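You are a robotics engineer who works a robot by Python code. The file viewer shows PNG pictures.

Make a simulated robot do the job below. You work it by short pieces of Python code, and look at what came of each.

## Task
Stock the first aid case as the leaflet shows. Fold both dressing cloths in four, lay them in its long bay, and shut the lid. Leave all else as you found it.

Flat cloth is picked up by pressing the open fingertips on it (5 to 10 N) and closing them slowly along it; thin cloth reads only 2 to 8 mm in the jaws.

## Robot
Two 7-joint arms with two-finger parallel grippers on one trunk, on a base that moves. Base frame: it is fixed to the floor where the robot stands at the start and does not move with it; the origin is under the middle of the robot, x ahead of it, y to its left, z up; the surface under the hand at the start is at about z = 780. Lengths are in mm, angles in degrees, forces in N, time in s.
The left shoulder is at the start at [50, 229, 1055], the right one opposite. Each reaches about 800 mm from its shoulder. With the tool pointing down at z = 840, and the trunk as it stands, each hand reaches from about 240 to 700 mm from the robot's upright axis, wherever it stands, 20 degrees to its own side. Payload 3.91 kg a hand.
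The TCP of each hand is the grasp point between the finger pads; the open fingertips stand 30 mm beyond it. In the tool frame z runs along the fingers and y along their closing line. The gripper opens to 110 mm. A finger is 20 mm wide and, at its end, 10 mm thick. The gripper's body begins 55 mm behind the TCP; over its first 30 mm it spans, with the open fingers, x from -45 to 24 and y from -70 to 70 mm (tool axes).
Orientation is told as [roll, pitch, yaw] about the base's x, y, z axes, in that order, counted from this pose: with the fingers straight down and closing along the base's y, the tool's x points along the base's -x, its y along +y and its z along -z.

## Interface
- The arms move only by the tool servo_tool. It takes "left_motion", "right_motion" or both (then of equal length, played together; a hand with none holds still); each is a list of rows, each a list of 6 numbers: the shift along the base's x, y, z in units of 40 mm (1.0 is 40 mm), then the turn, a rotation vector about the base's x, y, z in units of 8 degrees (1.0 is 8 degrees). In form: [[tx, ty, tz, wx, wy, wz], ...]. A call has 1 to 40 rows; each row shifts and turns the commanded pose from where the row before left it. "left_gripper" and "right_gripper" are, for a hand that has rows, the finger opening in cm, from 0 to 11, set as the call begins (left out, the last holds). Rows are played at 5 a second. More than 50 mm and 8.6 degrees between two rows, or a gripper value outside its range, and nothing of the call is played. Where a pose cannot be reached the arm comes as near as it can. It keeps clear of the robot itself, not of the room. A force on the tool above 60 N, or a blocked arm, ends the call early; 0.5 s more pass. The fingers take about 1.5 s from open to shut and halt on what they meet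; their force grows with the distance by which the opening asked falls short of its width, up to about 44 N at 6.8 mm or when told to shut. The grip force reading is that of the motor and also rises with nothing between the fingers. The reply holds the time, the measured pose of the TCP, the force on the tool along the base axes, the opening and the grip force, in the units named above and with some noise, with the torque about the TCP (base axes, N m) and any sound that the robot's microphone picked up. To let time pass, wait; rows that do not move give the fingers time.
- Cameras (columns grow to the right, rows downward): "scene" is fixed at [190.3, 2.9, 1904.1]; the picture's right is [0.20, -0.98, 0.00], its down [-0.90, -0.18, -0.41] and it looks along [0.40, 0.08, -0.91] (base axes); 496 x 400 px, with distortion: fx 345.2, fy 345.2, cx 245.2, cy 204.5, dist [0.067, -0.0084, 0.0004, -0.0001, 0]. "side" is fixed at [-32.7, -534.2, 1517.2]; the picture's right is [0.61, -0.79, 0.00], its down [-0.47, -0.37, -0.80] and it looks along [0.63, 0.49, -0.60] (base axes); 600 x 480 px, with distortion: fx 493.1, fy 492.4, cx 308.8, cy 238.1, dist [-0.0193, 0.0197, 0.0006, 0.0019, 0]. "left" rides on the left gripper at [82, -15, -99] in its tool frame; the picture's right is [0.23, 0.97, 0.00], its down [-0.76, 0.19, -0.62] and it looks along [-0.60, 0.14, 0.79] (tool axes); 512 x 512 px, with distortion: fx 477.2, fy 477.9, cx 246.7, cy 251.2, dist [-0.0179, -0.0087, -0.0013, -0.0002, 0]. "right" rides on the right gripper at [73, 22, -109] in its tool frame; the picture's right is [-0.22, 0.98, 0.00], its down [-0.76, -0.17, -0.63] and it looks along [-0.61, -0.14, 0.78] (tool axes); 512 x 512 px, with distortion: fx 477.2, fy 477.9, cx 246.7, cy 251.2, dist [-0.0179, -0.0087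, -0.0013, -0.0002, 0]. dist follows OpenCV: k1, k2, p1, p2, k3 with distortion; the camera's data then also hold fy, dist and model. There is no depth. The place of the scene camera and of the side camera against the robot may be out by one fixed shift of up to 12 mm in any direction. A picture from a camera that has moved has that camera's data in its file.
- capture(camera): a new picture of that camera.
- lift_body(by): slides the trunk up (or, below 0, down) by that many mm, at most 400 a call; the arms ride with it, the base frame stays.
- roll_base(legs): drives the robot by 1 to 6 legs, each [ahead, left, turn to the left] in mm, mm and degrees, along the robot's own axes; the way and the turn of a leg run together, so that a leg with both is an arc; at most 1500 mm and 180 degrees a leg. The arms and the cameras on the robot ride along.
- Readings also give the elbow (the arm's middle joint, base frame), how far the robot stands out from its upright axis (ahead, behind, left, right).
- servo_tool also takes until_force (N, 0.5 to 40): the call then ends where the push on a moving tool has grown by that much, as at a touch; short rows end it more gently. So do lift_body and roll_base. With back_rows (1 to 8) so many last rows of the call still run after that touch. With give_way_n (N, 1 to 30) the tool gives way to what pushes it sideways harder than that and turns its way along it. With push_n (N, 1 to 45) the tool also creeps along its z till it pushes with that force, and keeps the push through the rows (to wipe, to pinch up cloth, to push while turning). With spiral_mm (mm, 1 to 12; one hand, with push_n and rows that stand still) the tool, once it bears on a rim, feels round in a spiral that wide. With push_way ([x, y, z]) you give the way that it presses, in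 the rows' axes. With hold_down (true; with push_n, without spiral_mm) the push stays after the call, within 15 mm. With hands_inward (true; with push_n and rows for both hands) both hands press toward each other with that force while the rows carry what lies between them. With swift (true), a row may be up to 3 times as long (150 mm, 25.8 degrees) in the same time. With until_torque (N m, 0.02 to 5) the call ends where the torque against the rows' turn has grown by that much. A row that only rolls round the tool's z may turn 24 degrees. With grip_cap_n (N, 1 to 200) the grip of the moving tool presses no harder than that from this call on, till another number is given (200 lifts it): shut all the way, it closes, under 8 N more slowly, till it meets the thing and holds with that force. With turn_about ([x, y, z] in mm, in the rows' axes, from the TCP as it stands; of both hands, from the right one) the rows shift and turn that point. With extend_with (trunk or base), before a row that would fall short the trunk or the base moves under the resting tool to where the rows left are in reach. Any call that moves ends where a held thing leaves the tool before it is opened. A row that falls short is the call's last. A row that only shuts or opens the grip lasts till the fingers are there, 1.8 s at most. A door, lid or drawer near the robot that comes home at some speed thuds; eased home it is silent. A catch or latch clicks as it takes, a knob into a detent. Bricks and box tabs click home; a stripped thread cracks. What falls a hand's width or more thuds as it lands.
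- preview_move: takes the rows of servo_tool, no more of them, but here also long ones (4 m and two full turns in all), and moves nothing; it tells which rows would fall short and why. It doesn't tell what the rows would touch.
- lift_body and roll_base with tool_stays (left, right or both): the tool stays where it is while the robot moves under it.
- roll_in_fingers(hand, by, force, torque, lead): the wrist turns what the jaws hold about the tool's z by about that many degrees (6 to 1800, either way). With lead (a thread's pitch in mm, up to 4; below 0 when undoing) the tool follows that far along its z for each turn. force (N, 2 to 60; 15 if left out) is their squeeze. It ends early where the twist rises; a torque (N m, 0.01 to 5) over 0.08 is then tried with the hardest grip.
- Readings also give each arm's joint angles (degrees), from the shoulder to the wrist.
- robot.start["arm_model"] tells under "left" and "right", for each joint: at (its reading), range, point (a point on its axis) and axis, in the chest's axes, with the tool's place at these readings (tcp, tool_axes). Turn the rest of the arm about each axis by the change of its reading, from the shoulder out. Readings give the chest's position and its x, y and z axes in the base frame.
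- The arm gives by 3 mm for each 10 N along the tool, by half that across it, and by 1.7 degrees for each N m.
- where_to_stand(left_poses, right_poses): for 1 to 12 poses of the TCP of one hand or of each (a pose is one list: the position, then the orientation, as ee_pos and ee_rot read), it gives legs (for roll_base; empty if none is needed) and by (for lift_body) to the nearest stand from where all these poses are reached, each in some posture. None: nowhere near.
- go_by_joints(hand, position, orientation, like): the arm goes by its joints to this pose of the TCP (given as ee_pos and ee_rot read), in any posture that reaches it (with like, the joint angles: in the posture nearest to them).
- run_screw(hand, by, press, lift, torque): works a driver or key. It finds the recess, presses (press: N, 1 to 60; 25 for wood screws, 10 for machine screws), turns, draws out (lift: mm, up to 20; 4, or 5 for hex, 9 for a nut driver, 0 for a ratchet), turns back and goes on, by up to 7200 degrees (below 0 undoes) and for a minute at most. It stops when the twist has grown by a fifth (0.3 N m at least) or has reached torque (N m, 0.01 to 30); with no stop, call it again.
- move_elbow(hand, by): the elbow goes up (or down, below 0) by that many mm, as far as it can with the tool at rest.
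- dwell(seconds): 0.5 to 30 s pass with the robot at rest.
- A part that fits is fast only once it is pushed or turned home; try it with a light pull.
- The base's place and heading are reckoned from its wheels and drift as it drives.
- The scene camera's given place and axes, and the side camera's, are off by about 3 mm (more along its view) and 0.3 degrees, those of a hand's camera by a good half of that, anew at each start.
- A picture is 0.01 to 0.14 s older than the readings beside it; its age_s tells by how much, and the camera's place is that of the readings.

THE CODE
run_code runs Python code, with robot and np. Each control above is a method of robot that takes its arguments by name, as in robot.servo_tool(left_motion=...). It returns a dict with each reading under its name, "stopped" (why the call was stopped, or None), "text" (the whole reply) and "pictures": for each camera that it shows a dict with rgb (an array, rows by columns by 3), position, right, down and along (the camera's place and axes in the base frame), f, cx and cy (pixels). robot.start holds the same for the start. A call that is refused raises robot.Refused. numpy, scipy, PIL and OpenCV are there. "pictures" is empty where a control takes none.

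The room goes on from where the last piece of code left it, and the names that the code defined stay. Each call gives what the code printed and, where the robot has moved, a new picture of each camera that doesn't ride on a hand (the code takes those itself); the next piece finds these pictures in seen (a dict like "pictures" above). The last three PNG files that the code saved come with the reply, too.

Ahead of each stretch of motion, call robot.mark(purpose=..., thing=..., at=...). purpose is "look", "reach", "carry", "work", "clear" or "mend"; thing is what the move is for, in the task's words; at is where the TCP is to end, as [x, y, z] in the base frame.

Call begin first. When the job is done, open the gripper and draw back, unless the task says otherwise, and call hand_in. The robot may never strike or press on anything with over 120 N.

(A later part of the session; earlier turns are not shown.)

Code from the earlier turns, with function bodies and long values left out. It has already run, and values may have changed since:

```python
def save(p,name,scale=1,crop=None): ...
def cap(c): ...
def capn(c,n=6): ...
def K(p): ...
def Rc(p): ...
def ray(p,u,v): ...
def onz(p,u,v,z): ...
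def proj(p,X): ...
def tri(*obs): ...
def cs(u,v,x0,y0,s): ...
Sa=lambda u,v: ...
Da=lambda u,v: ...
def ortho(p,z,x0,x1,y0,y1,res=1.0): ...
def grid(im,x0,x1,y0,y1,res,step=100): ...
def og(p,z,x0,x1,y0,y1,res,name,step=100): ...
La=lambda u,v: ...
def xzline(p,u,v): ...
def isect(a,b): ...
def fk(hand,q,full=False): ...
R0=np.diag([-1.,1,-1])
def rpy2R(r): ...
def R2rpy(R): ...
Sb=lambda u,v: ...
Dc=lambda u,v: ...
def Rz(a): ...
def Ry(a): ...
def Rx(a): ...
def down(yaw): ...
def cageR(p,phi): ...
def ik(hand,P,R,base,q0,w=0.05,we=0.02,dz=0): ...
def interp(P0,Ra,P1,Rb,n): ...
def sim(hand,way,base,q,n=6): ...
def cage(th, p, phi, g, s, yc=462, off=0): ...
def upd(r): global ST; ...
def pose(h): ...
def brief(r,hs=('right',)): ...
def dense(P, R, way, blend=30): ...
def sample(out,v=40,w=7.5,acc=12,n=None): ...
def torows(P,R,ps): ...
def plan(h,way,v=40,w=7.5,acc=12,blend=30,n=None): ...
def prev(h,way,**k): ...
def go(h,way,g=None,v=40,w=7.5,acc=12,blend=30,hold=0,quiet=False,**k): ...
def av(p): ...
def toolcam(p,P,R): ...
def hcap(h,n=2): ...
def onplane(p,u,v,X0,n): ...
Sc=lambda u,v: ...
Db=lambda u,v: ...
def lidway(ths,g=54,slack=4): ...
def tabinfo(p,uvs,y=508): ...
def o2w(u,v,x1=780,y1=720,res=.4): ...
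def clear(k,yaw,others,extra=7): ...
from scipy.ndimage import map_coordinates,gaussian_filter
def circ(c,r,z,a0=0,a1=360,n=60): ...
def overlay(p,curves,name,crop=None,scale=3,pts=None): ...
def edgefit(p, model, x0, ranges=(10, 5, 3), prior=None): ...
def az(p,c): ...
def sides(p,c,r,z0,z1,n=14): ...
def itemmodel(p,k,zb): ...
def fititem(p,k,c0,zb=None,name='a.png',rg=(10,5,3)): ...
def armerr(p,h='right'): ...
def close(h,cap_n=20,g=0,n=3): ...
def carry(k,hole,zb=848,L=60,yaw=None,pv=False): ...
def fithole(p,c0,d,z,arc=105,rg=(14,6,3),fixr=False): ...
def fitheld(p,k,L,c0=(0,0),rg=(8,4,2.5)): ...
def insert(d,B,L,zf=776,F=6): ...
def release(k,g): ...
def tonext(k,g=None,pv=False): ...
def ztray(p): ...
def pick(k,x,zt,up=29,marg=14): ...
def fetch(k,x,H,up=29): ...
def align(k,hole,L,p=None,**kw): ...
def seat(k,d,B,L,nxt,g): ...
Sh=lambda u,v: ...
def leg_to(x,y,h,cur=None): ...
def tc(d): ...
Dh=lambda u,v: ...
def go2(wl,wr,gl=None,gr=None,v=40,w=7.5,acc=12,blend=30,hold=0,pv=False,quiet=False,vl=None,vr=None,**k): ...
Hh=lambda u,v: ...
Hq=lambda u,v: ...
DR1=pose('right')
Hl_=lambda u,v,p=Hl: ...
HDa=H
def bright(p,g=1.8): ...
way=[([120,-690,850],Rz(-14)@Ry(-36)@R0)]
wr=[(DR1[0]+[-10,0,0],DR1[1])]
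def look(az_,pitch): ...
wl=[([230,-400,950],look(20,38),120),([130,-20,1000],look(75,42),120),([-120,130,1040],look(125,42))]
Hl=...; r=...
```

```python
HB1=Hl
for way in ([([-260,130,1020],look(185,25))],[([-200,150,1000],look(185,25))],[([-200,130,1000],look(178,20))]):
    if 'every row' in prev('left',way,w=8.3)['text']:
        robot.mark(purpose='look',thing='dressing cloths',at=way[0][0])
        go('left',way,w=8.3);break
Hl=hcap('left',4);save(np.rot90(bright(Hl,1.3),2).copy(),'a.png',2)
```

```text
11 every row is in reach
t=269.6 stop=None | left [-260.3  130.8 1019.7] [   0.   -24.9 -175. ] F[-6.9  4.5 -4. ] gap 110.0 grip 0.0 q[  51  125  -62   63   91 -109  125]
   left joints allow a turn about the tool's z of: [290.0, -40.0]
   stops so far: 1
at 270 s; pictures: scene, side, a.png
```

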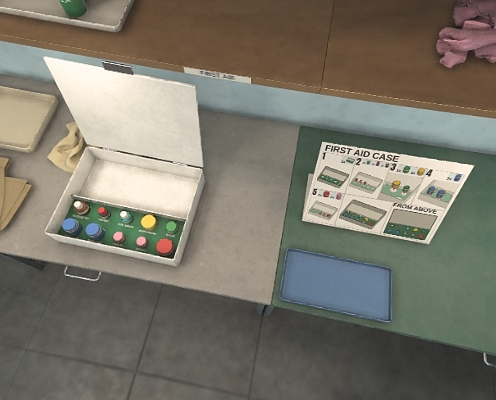

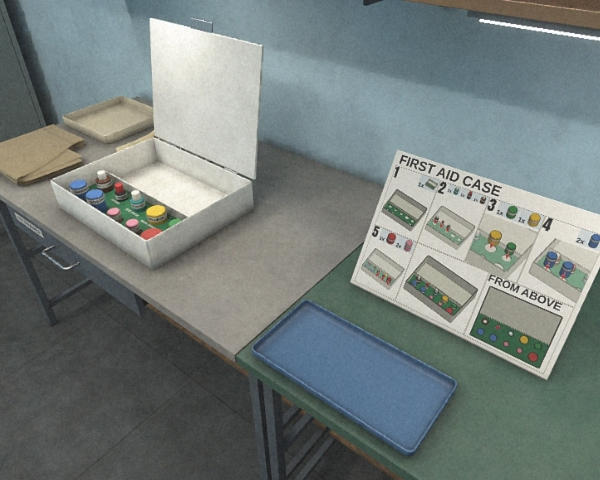

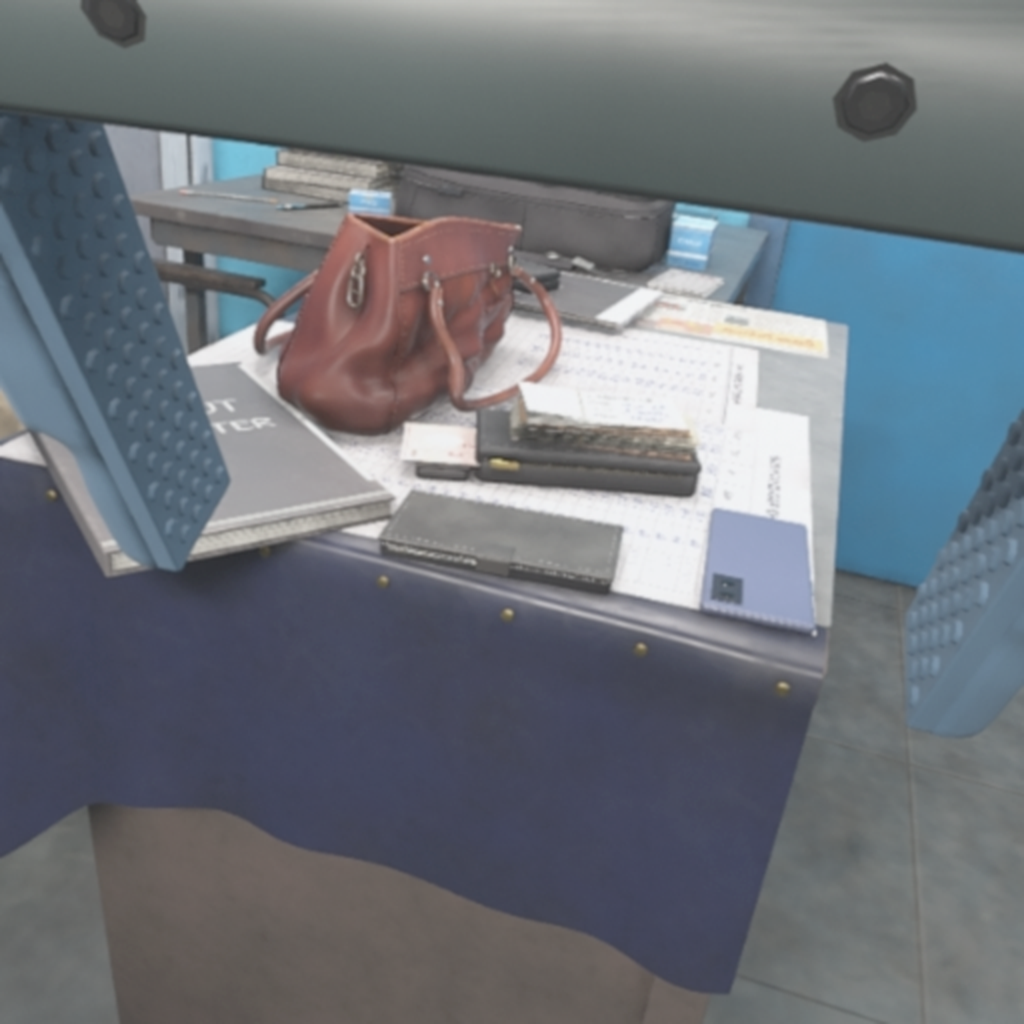

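```python
HB2=Hl
P,R=pose('right')
wl=[([-50,90,1000],look(110,20),120),([130,-300,930],look(20,10),100),([130,-420,900],look(0,5))]
for tgt,Rr in [([190,-880,520],look(5,28)),([190,-900,540],Rz(15)@Ry(-25)@R0),([200,-880,540],cageR(55,10))]:
    wr=[(P-70*av(40),R,40),(tgt,Rr)]
    r=go2(wl,wr,v=48,w=8.3,pv=True)
    if 'every row' in r['text']: break
```

```text
27 every row is in reach
at 270 s; pictures: scene, side
```

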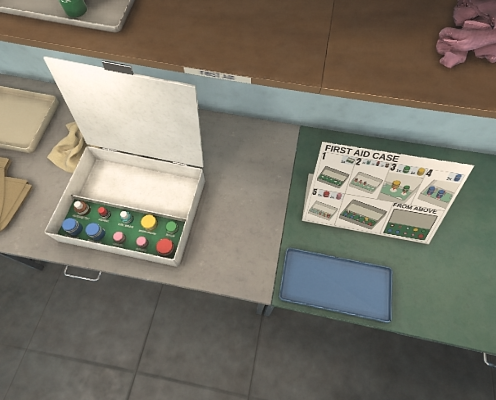

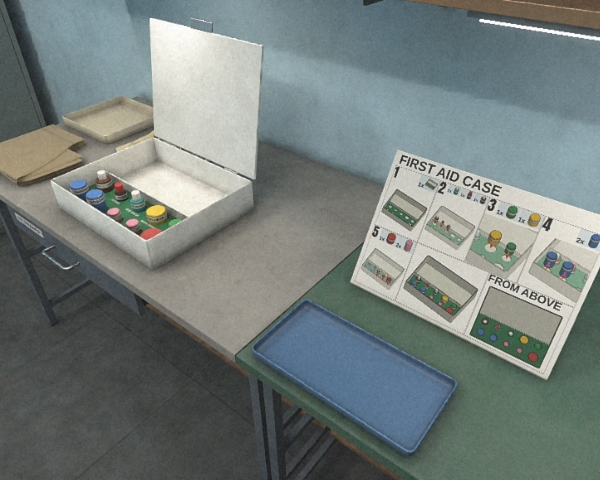

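```python
robot.mark(purpose='clear',thing='cloth drawer',at=(P-70*av(40)).tolist())
upd(robot.servo_tool(right_motion=[[0]*6],right_gripper=2.8))
P,R=pose('right');wr=[(P-70*av(40),R,40),(tgt,Rr)]
robot.mark(purpose='look',thing='dressing cloths',at=tgt)
r=go2(wl,wr,v=48,w=8.3);print(r['right_elbow'])
Hr=hcap('right',6);save(np.rot90(bright(Hr,1.4),2).copy(),'a.png',2.4)
```

```text
t=276.2 stop=None | left [ 130.2 -420.6  900.2] [ 0.3 -5.  -0.1] F[-1.3  1.4 -1.6] gap 110.0 grip 0.1 q[  77   50  -68  122   85 -103   69] | right [ 189.4 -880.5  519.9] [ -0.2 -28.1   4.9] F[ 1.8  0.4 -2.5] gap 27.6 grip 0.1 q[  19   42  -57   84 -159   42 -134]
   left joints allow a turn about the tool's z of: [240.0, -100.0]
   right joints allow a turn about the tool's z of: [340.0, -80.0]
   stops so far: 1
[-118.0, -1037.0, 829.9]
at 276 s; pictures: scene, side, a.png
```

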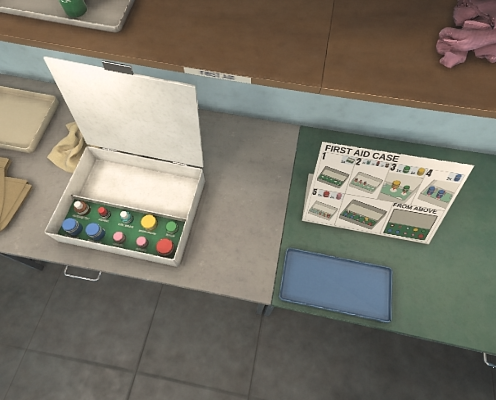

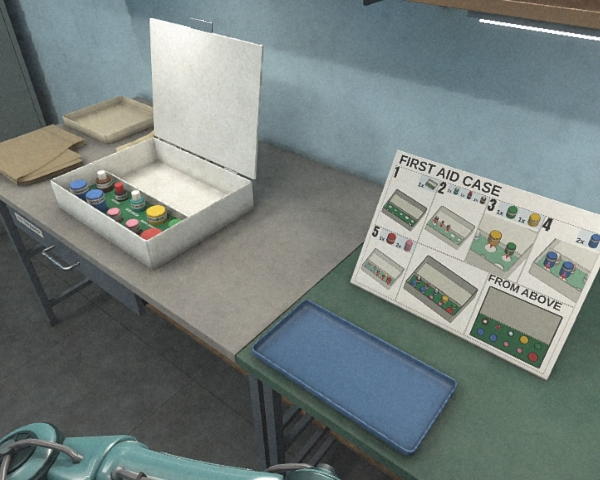

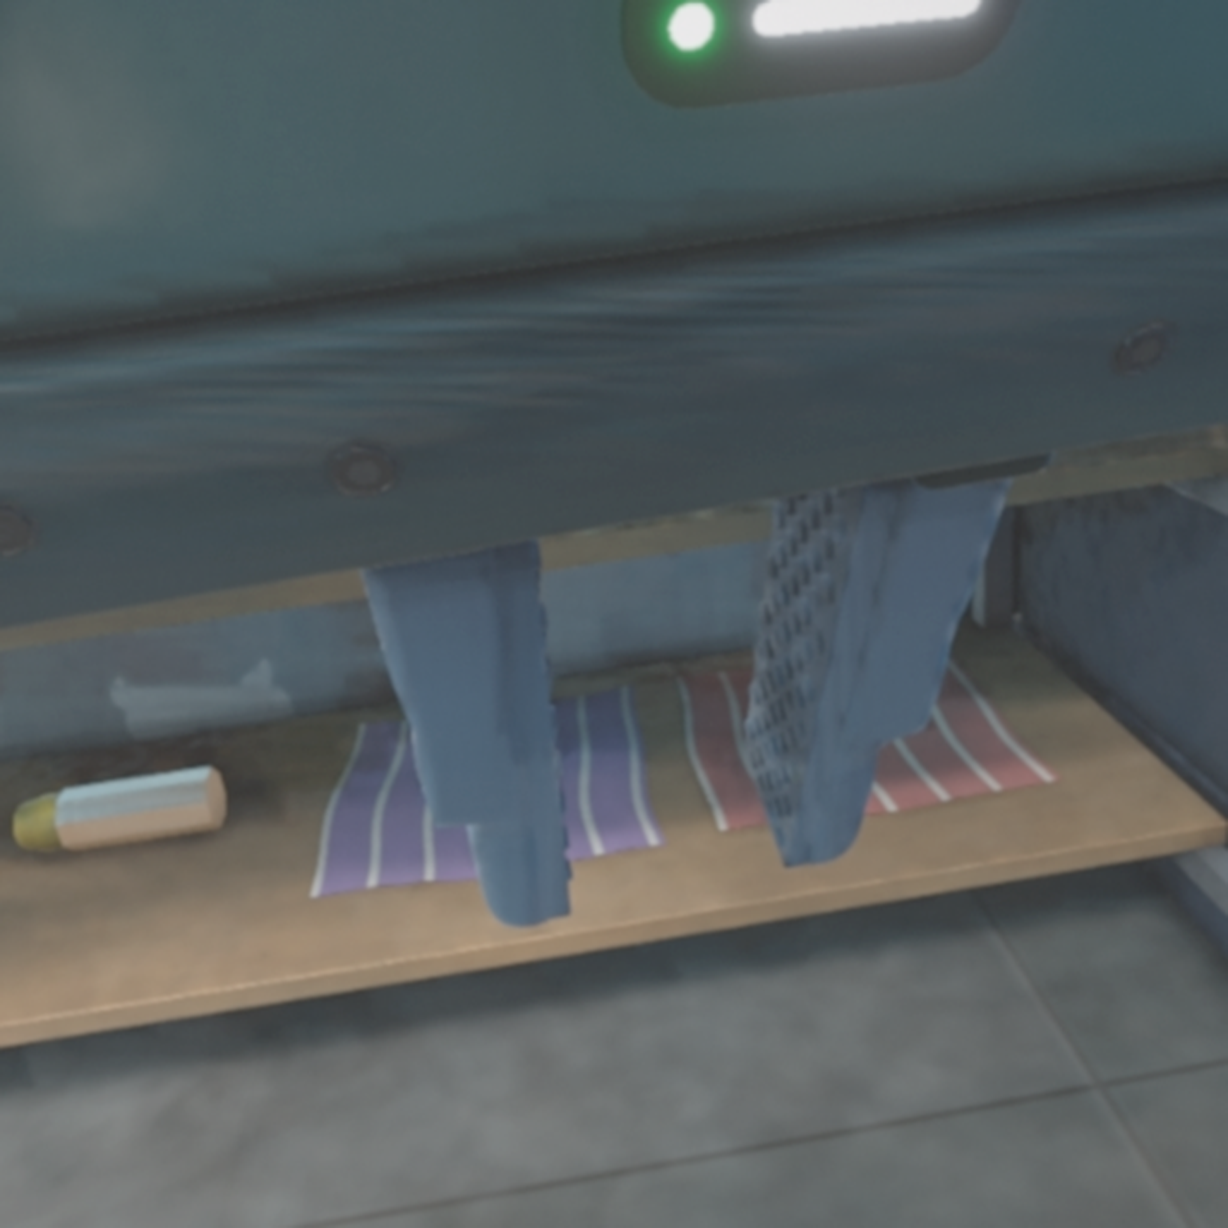

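```python
HU=Hr
Hu=lambda u,v:(HU,511-cs(u,v,0,0,2.4)[0],511-cs(u,v,0,0,2.4)[1])
print('purple FL',tri((HDa,)+cs(350,142,0,0,2),Hu(313,896)),tri(Hq(1187,401),Hu(313,896)))
print('purple FR',tri((HDa,)+cs(409,408,0,0,2),Hu(662,843)),'red FL',tri((HDa,)+cs(423,452,0,0,2),Hu(720,829)))
for uv in [(313,896),(662,843),(360,724),(628,688),(720,829),(1057,779),(680,677),(950,660),(20,1022),(1200,822),(1020,625),(200,742)]: print(uv,onz(*Hu(*uv),150))
for uv in [(20,648),(20,628),(1100,500),(1100,480)]: print('mid shelf',uv,onplane(*Hu(*uv),[640,0,0],np.array([1.,0,0])))
og(HU,150,500,1150,-1350,-400,1,'a.png')
```

```text
purple FL (array([ 747.6, -673.9,  123.5]), [0.2, 0.2]) (array([ 740.5, -676.4,  128.9]), [0.9, 0.9])
purple FR (array([ 741.4, -917. ,  126.4]), [0.1, 0.1]) red FL (array([ 741.9, -959.7,  130.7]), [1.3, 1.3])
(313, 896) [ 708.1 -685.1  150. ]
(662, 843) [ 706.6 -914.6  150. ]
(360, 724) [ 948.2 -690.2  150. ]
(628, 688) [ 941.5 -917.7  150. ]
(720, 829) [ 712.3 -954.6  150. ]
(1057, 779) [  708.8 -1186.6   150. ]
(680, 677) [ 947.9 -963.5  150. ]
(950, 660) [  905.4 -1185.8   150. ]
(20, 1022) [ 626.9 -526.9  150. ]
(1200, 822) [  637.5 -1246.6   150. ]
(1020, 625) [  951.7 -1266.8   150. ]
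(200, 742) [ 958.8 -554.1  150. ]
mid shelf (20, 648) [ 640.  -592.1  372.6]
mid shelf (20, 628) [ 640.  -595.5  383.4]
mid shelf (1100, 500) [  640.  -1169.9   370.3]
mid shelf (1100, 480) [  640.  -1169.3   381.8]
at 276 s; pictures: a.png
```

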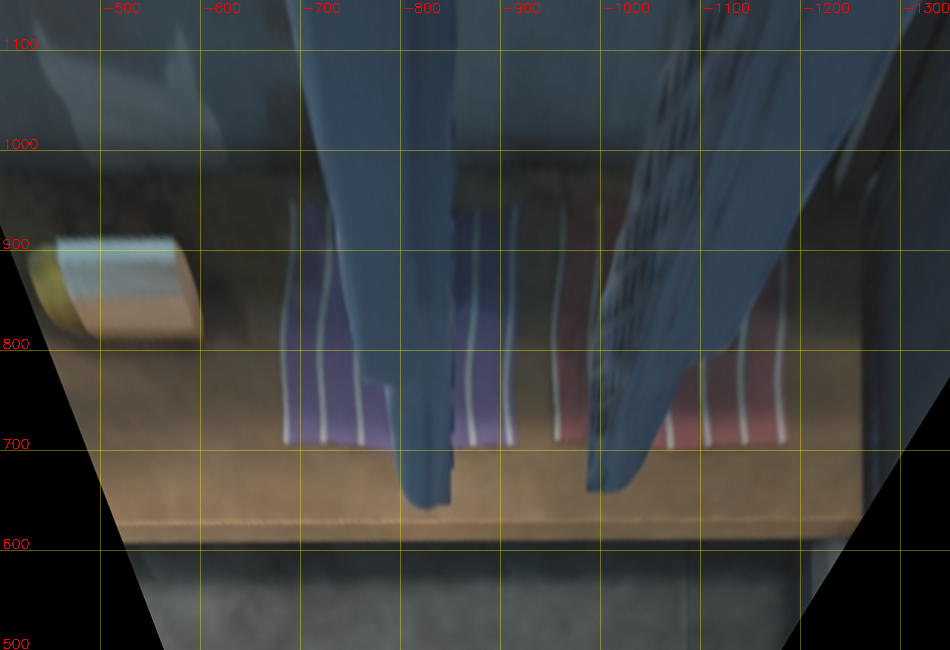

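```python
wr=[([220,-860,560],look(8,50))]
for wl in ([([250,-480,1150],Rz(-15)@Ry(-55)@R0@Rz(90),150),([300,-600,1440],Rz(-28)@Ry(-88)@R0@Rz(180))],[([250,-480,1150],Rz(-15)@Ry(-55)@R0@Rz(-90),150),([300,-600,1440],Rz(-28)@Ry(-88)@R0@Rz(180))],[([270,-560,1450],Rz(-30)@Ry(-85)@R0@Rz(90))],[([270,-560,1450],Rz(-30)@Ry(-85)@R0@Rz(-90))]):
    r=go2(wl,wr,v=48,w=8.3,pv=True)
```

```text
30 right hand would fall short: row 27 (row 27: joint 5, 7 at its end (1 is at the shoulder); short by 4.0 mm and 1.0 degrees; another posture of the arm reaches the last pose; with extend_with the robot looks for a place from which the rows are in reach)
26 left hand would fall short: row 25 (row 25: joint 2, 7 at its end (1 is at the shoulder); short by 3.0 mm and 1.0 degrees; another posture of the arm reaches the last pose; with extend_with the robot looks for a place from which the rows are in reach)
right hand would fall short: row 22 (row 22: joint 5, 7 at its end (1 is at the shoulder); short by 5.0 mm and 1.0 degrees; another posture of the arm reaches the last pose; with extend_with the robot looks for a place from which the rows are in reach)
20 every row is in reach
16 right hand would fall short: row 11 (row 11: joint 5, 7 at its end (1 is at the shoulder); short by 4.0 mm and 2.0 degrees; another posture of the arm reaches the last pose; with extend_with the robot looks for a place from which the rows are in reach)
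at 276 s; pictures: scene, side
```

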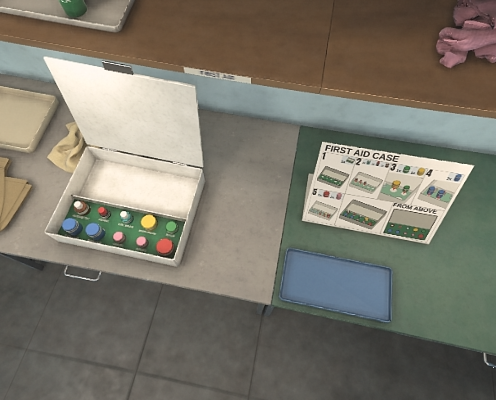

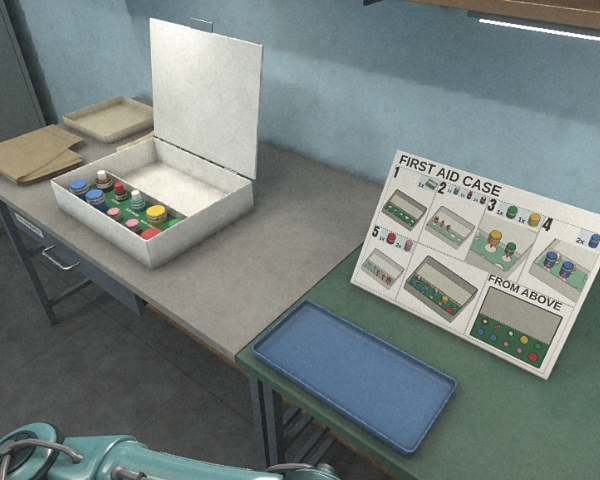

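```python
wr=[([220,-860,560],look(14,41))]
wl=[([250,-480,1150],Rz(-15)@Ry(-55)@R0@Rz(90),150),([300,-600,1440],Rz(-28)@Ry(-92)@R0@Rz(180))]
if 'every row' in go2(wl,wr,v=48,w=8.3,pv=True)['text']:
    robot.mark(purpose='look',thing='dressing cloths',at=[300,-600,1440])
    r=go2(wl,wr,gr=110,v=48,w=8.3)
    Hr=hcap('right',6);save(np.rot90(bright(Hr,1.6),2).copy(),'a.png',2.2)
    Hl=hcap('left',4);save(Hl,'b.png',2.2)
```

```text
30 every row is in reach
t=282.6 stop=None | left [ 299.3 -598.6 1440.1] [177.3  88.1 -30.3] F[ 0.3 -1.1  0.6] gap 110.0 grip 0.0 q[ 129   18  -75   69   67  -49 -139] | right [ 220.8 -859.6  559.6] [  0.4 -41.   13.6] F[ 2.   0.4 -2.8] gap 110.0 grip 0.0 q[  14   41  -48   87 -164   33 -143]
   left joints allow a turn about the tool's z of: [30.0, -350.0]
   right joints allow a turn about the tool's z of: [160.0, -30.0]
   stops so far: 1
at 283 s; pictures: scene, side, a.png, b.png
```

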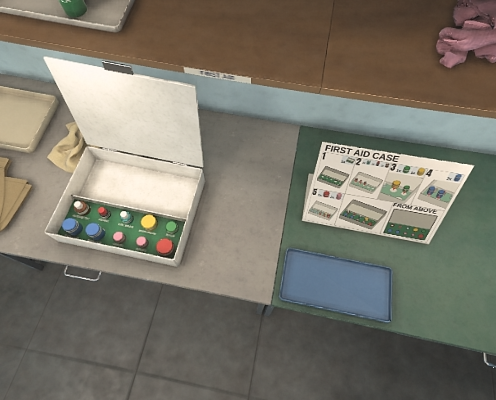

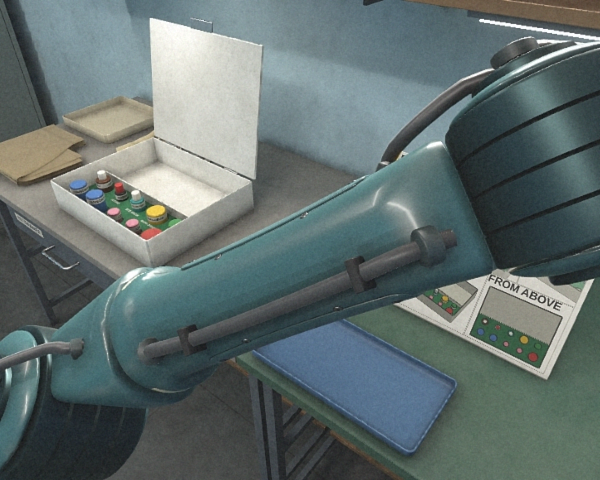

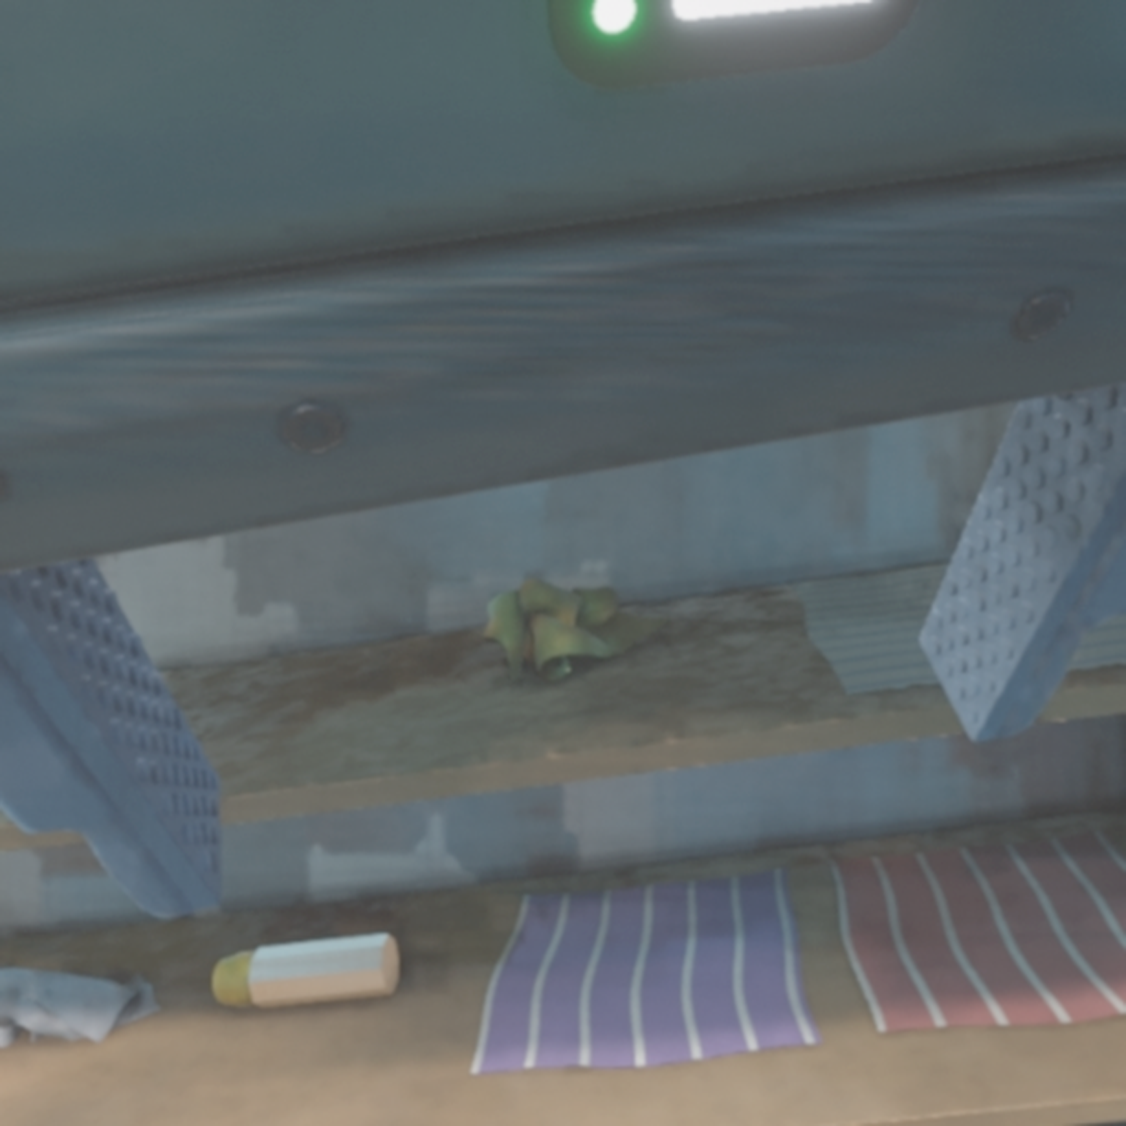

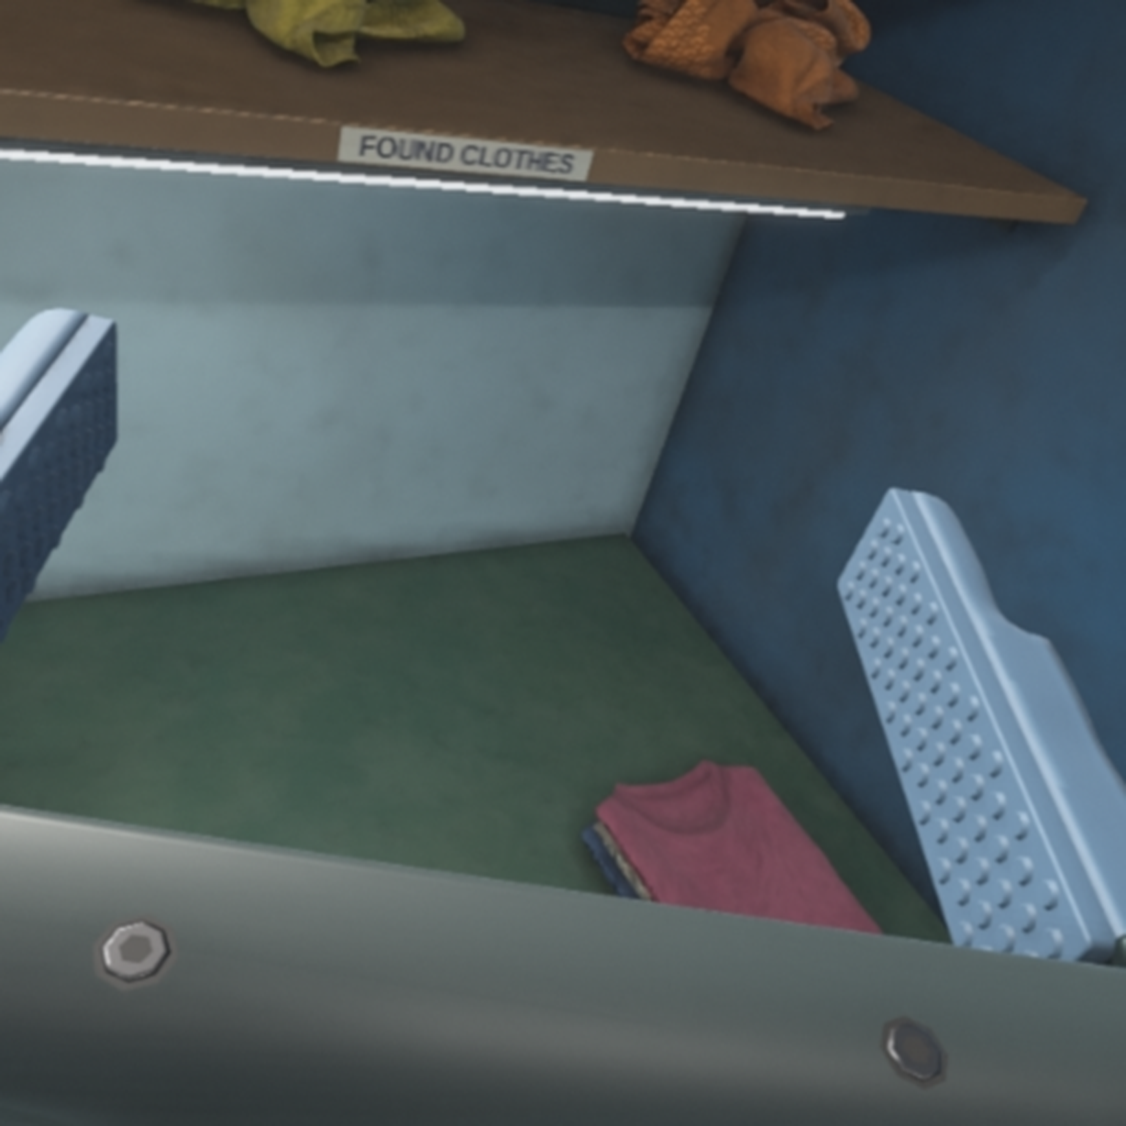

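```python
HM=Hr;HW=Hl
S7=capn('scene',30)
def enh(im,s=25,g=8):
    f=im.astype(float);b=gaussian_filter(f,(s,s,0));return np.clip(128+(gaussian_filter(f,(1.5,1.5,0))-b)*g,0,255).astype(np.uint8)
o=ortho(S7,783,300,1100,-950,1150,1.5);save(grid(enh(o),300,1100,-950,1150,1.5),'a.png')
save(S7,'b.png',8,(20,110,220,230))
```

```text
at 283 s; pictures: a.png, b.png
```

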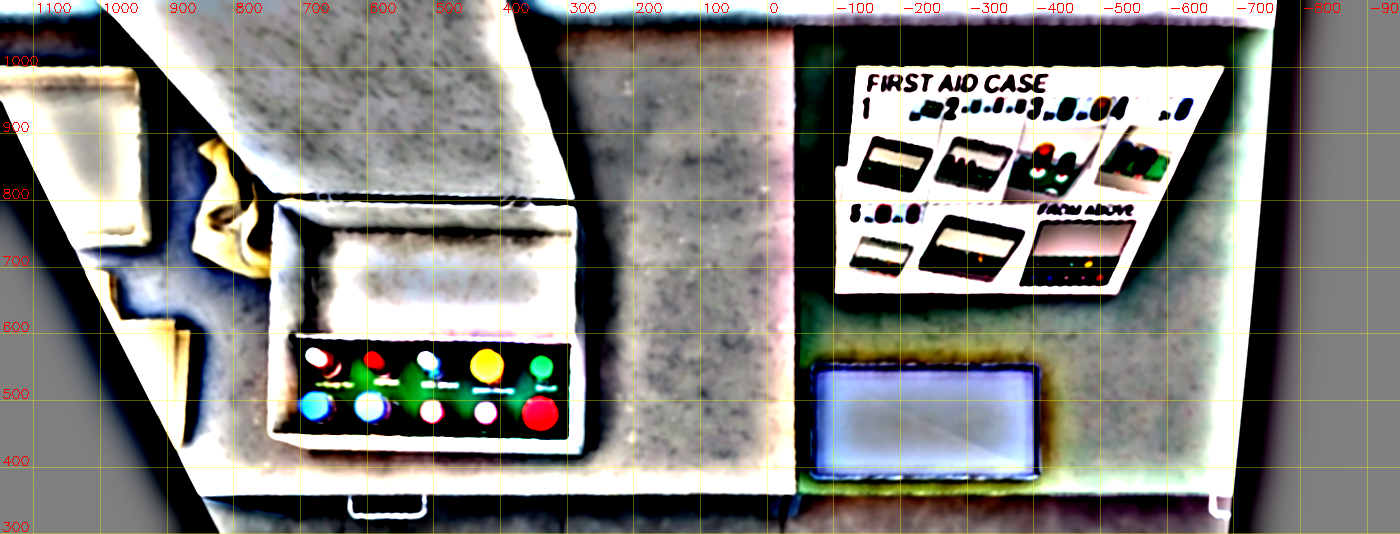

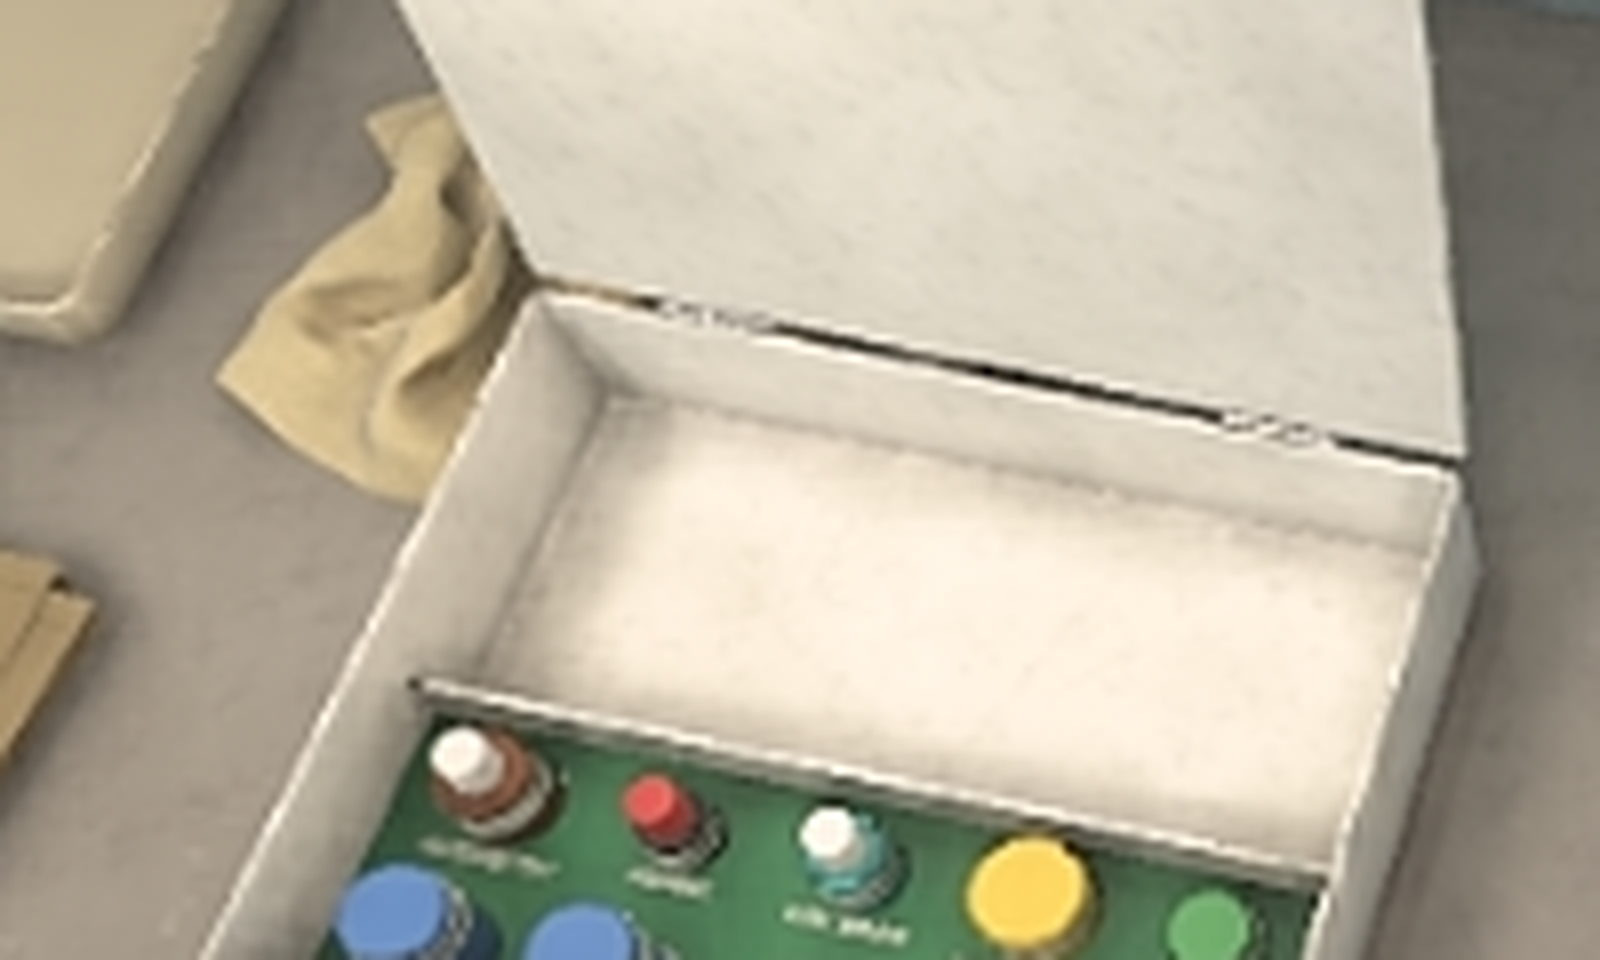

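```python
def top(az_,pitch=92): return Rz(az_)@Ry(-pitch)@R0@Rz(180)
wl=[([330,-300,1460],top(5,97),150),([200,-10,1460],top(46,99))]
for wr in ([([230,-640,560],look(50,43))],[([230,-700,560],look(48,40))]):
    if 'every row' in go2(wl,wr,v=48,w=8.3,pv=True)['text']:
        robot.mark(purpose='look',thing='dressing cloths',at=[200,-10,1460])
        r=go2(wl,wr,v=48,w=8.3)
        Hr=hcap('right',6);save(np.rot90(bright(Hr,1.6),2).copy(),'a.png',2.2)
        Hl=hcap('left',4);save(Hl,'b.png',2.2);break
```

```text
17 every row is in reach
t=286.4 stop=None | left [ 199.7   -9.8 1460.1] [-178.7   81.    47.2] F[ 3.5 -2.3  1.3] gap 110.0 grip 0.0 q[ 143   60  -89   68   31  -64 -145] | right [ 230.4 -640.   559.8] [ -0.2 -43.   50.4] F[ 1.9  0.5 -2.7] gap 110.0 grip 0.0 q[  45   25  -90   74 -143   20 -158]
   left joints allow a turn about the tool's z of: [30.0, -360.0]
   right joints allow a turn about the tool's z of: [200.0, -50.0]
   stops so far: 1
at 286 s; pictures: scene, side, a.png, b.png
```

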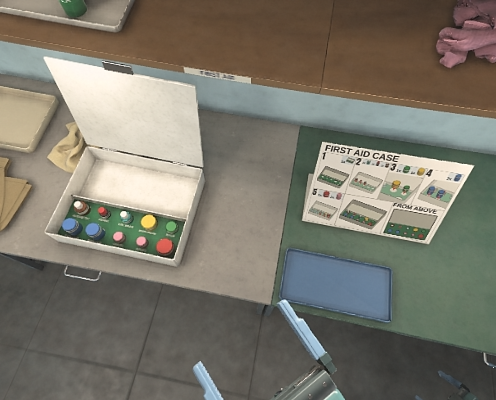

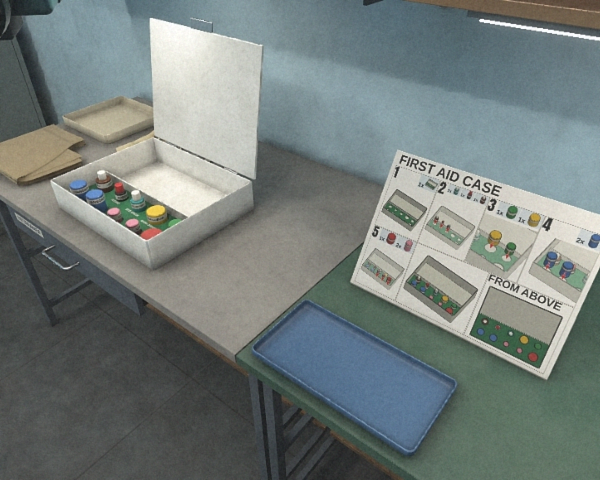

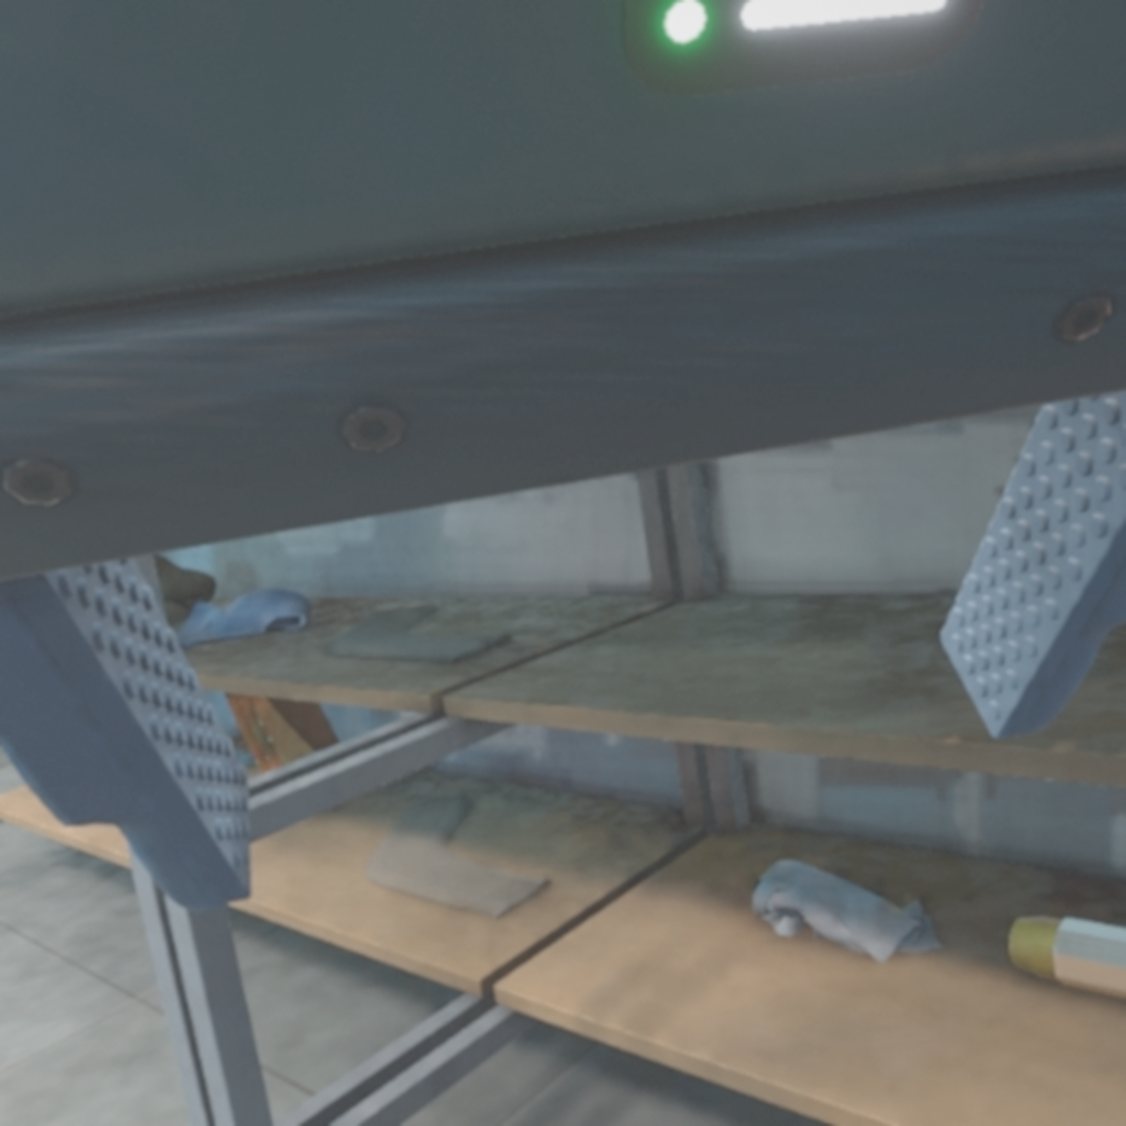

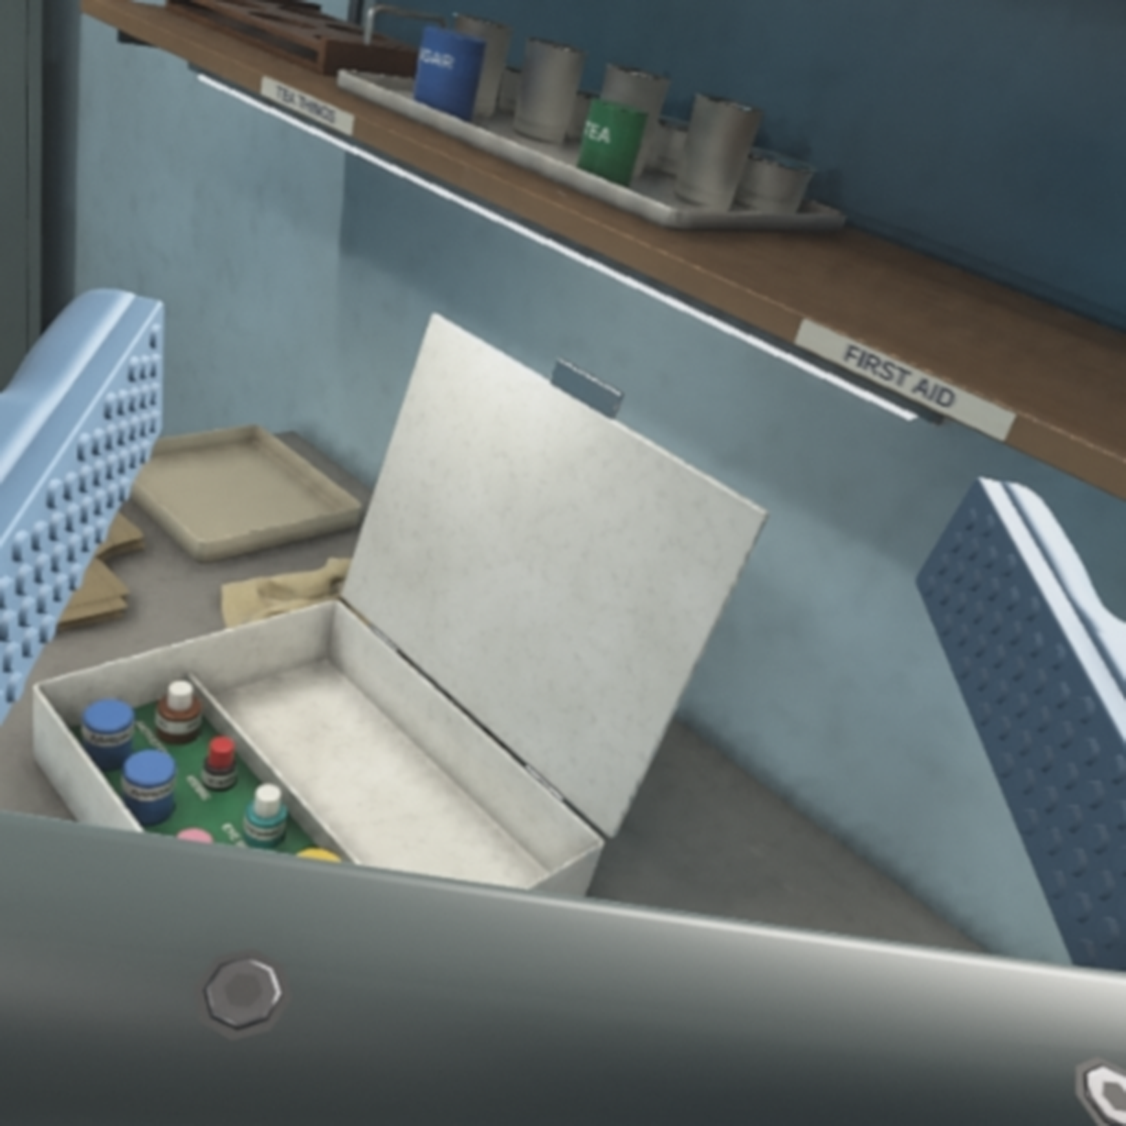

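```python
HW2=Hl;HM2=Hr
wl=[([-60,110,1420],top(92,97))]
done=False
for wr in ([([180,-800,800],look(0,20),150),([60,-1050,950],look(-70,25),100),([-100,-1130,1000],look(-150,35))],[([180,-800,800],look(0,20),150),([90,-1000,950],look(-70,20),100),([30,-1100,1000],look(-160,30))]):
  for wl in ([([-60,110,1420],top(92,97))],[([0,90,1400],top(85,95))]):
    if not done and 'every row' in go2(wl,wr,v=48,w=8.3,pv=True)['text']:
        print(wl,wr);done=True;WL,WR=wl,wr
```

```text
29 every row is in reach
[([-60, 110, 1420], array([[ 0. ,  1. , -0. ],
       [-0.1,  0. ,  1. ],
       [ 1. ,  0. ,  0.1]]))] [([180, -800, 800], array([[-0.9,  0. ,  0.3],
       [ 0. ,  1. ,  0. ],
       [-0.3,  0. , -0.9]]), 150), ([60, -1050, 950], array([[-0.3,  0.9,  0.1],
       [ 0.9,  0.3, -0.4],
       [-0.4,  0. , -0.9]]), 100), ([-100, -1130, 1000], array([[ 0.7,  0.5, -0.5],
       [ 0.4, -0.9, -0.3],
       [-0.6,  0. , -0.8]]))]
at 286 s; pictures: scene, side
```

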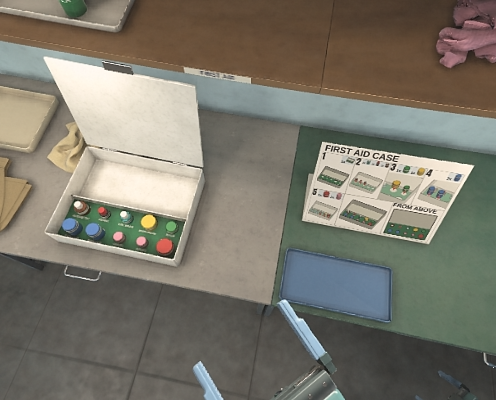

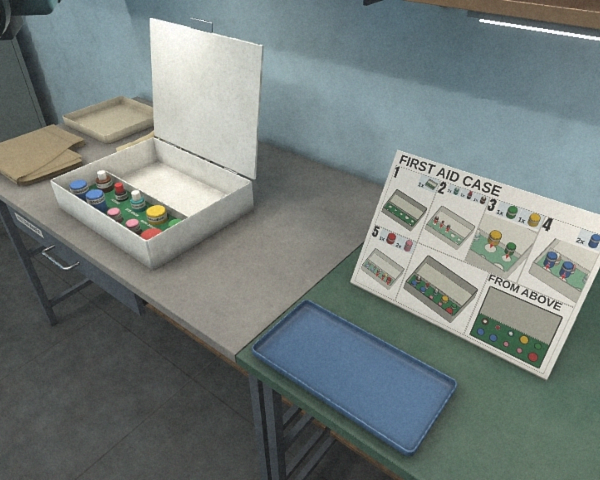

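```python
WR=[([180,-800,800],look(0,20),150),([70,-1030,950],look(-80,22),100),([-70,-1120,1000],look(-176,35))]
if 'every row' in go2(WL,WR,v=48,w=8.3,pv=True)['text']:
    robot.mark(purpose='look',thing='dressing cloths',at=[-60,110,1420])
    r=go2(WL,WR,v=48,w=8.3);print(r['right_elbow'])
    Hr=hcap('right',4);save(np.rot90(bright(Hr,1.3),2).copy(),'a.png',2)
    Hl=hcap('left',4);save(Hl,'b.png',2)
```

```text
32 right hand would fall short: row 21, 22, 23, 24, 25, 26, 27, 28, 29, 30, 31 (row 21: joint 3, 6 at its end (1 is at the shoulder); short by 13.0 mm and 6.0 degrees; another posture of the arm reaches the last pose; with extend_with the robot looks for a place from which the rows are in reach)
at 286 s; pictures: scene, side
```

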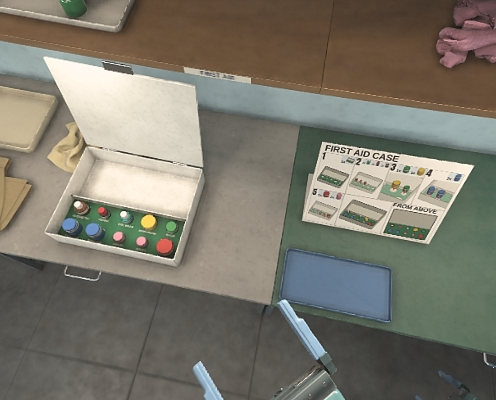

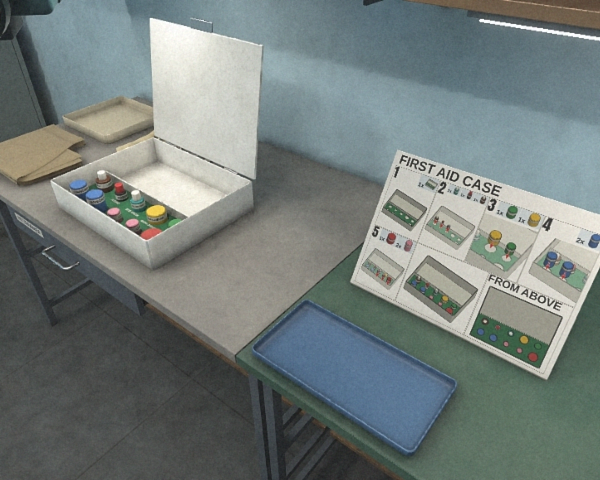

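```python
WR=[([170,-780,760],look(15,22),150),([130,-830,940],down(-10))]
if 'every row' in go2(WL,WR,v=48,w=8.3,pv=True)['text']:
    robot.mark(purpose='look',thing='dressing cloths',at=[-60,110,1420])
    r=go2(WL,WR,v=48,w=8.3);print(r['right_elbow'])
    Hl=hcap('left',4);save(bright(Hl,1.3),'b.png',2)
```

```text
13 every row is in reach
t=289.4 stop=None | left [ -59.5  109.3 1420.1] [177.2  82.9  89.1] F[ 4.7 -2.3  1. ] gap 110.0 grip 0.1 q[ 155   80  -90   83   -4  -88 -154] | right [ 129.7 -830.2  940.3] [  0.1  -0.2 -10.2] F[ 1.4  0.2 -2.6] gap 110.0 grip 0.0 q[  85   55  -69  119  -85  106 -105]
   left joints allow a turn about the tool's z of: [20.0, -330.0]
   right joints allow a turn about the tool's z of: [280.0, -60.0]
   stops so far: 1
[-11.8, -1081.9, 1045.9]
at 289 s; pictures: scene, side, b.png
```

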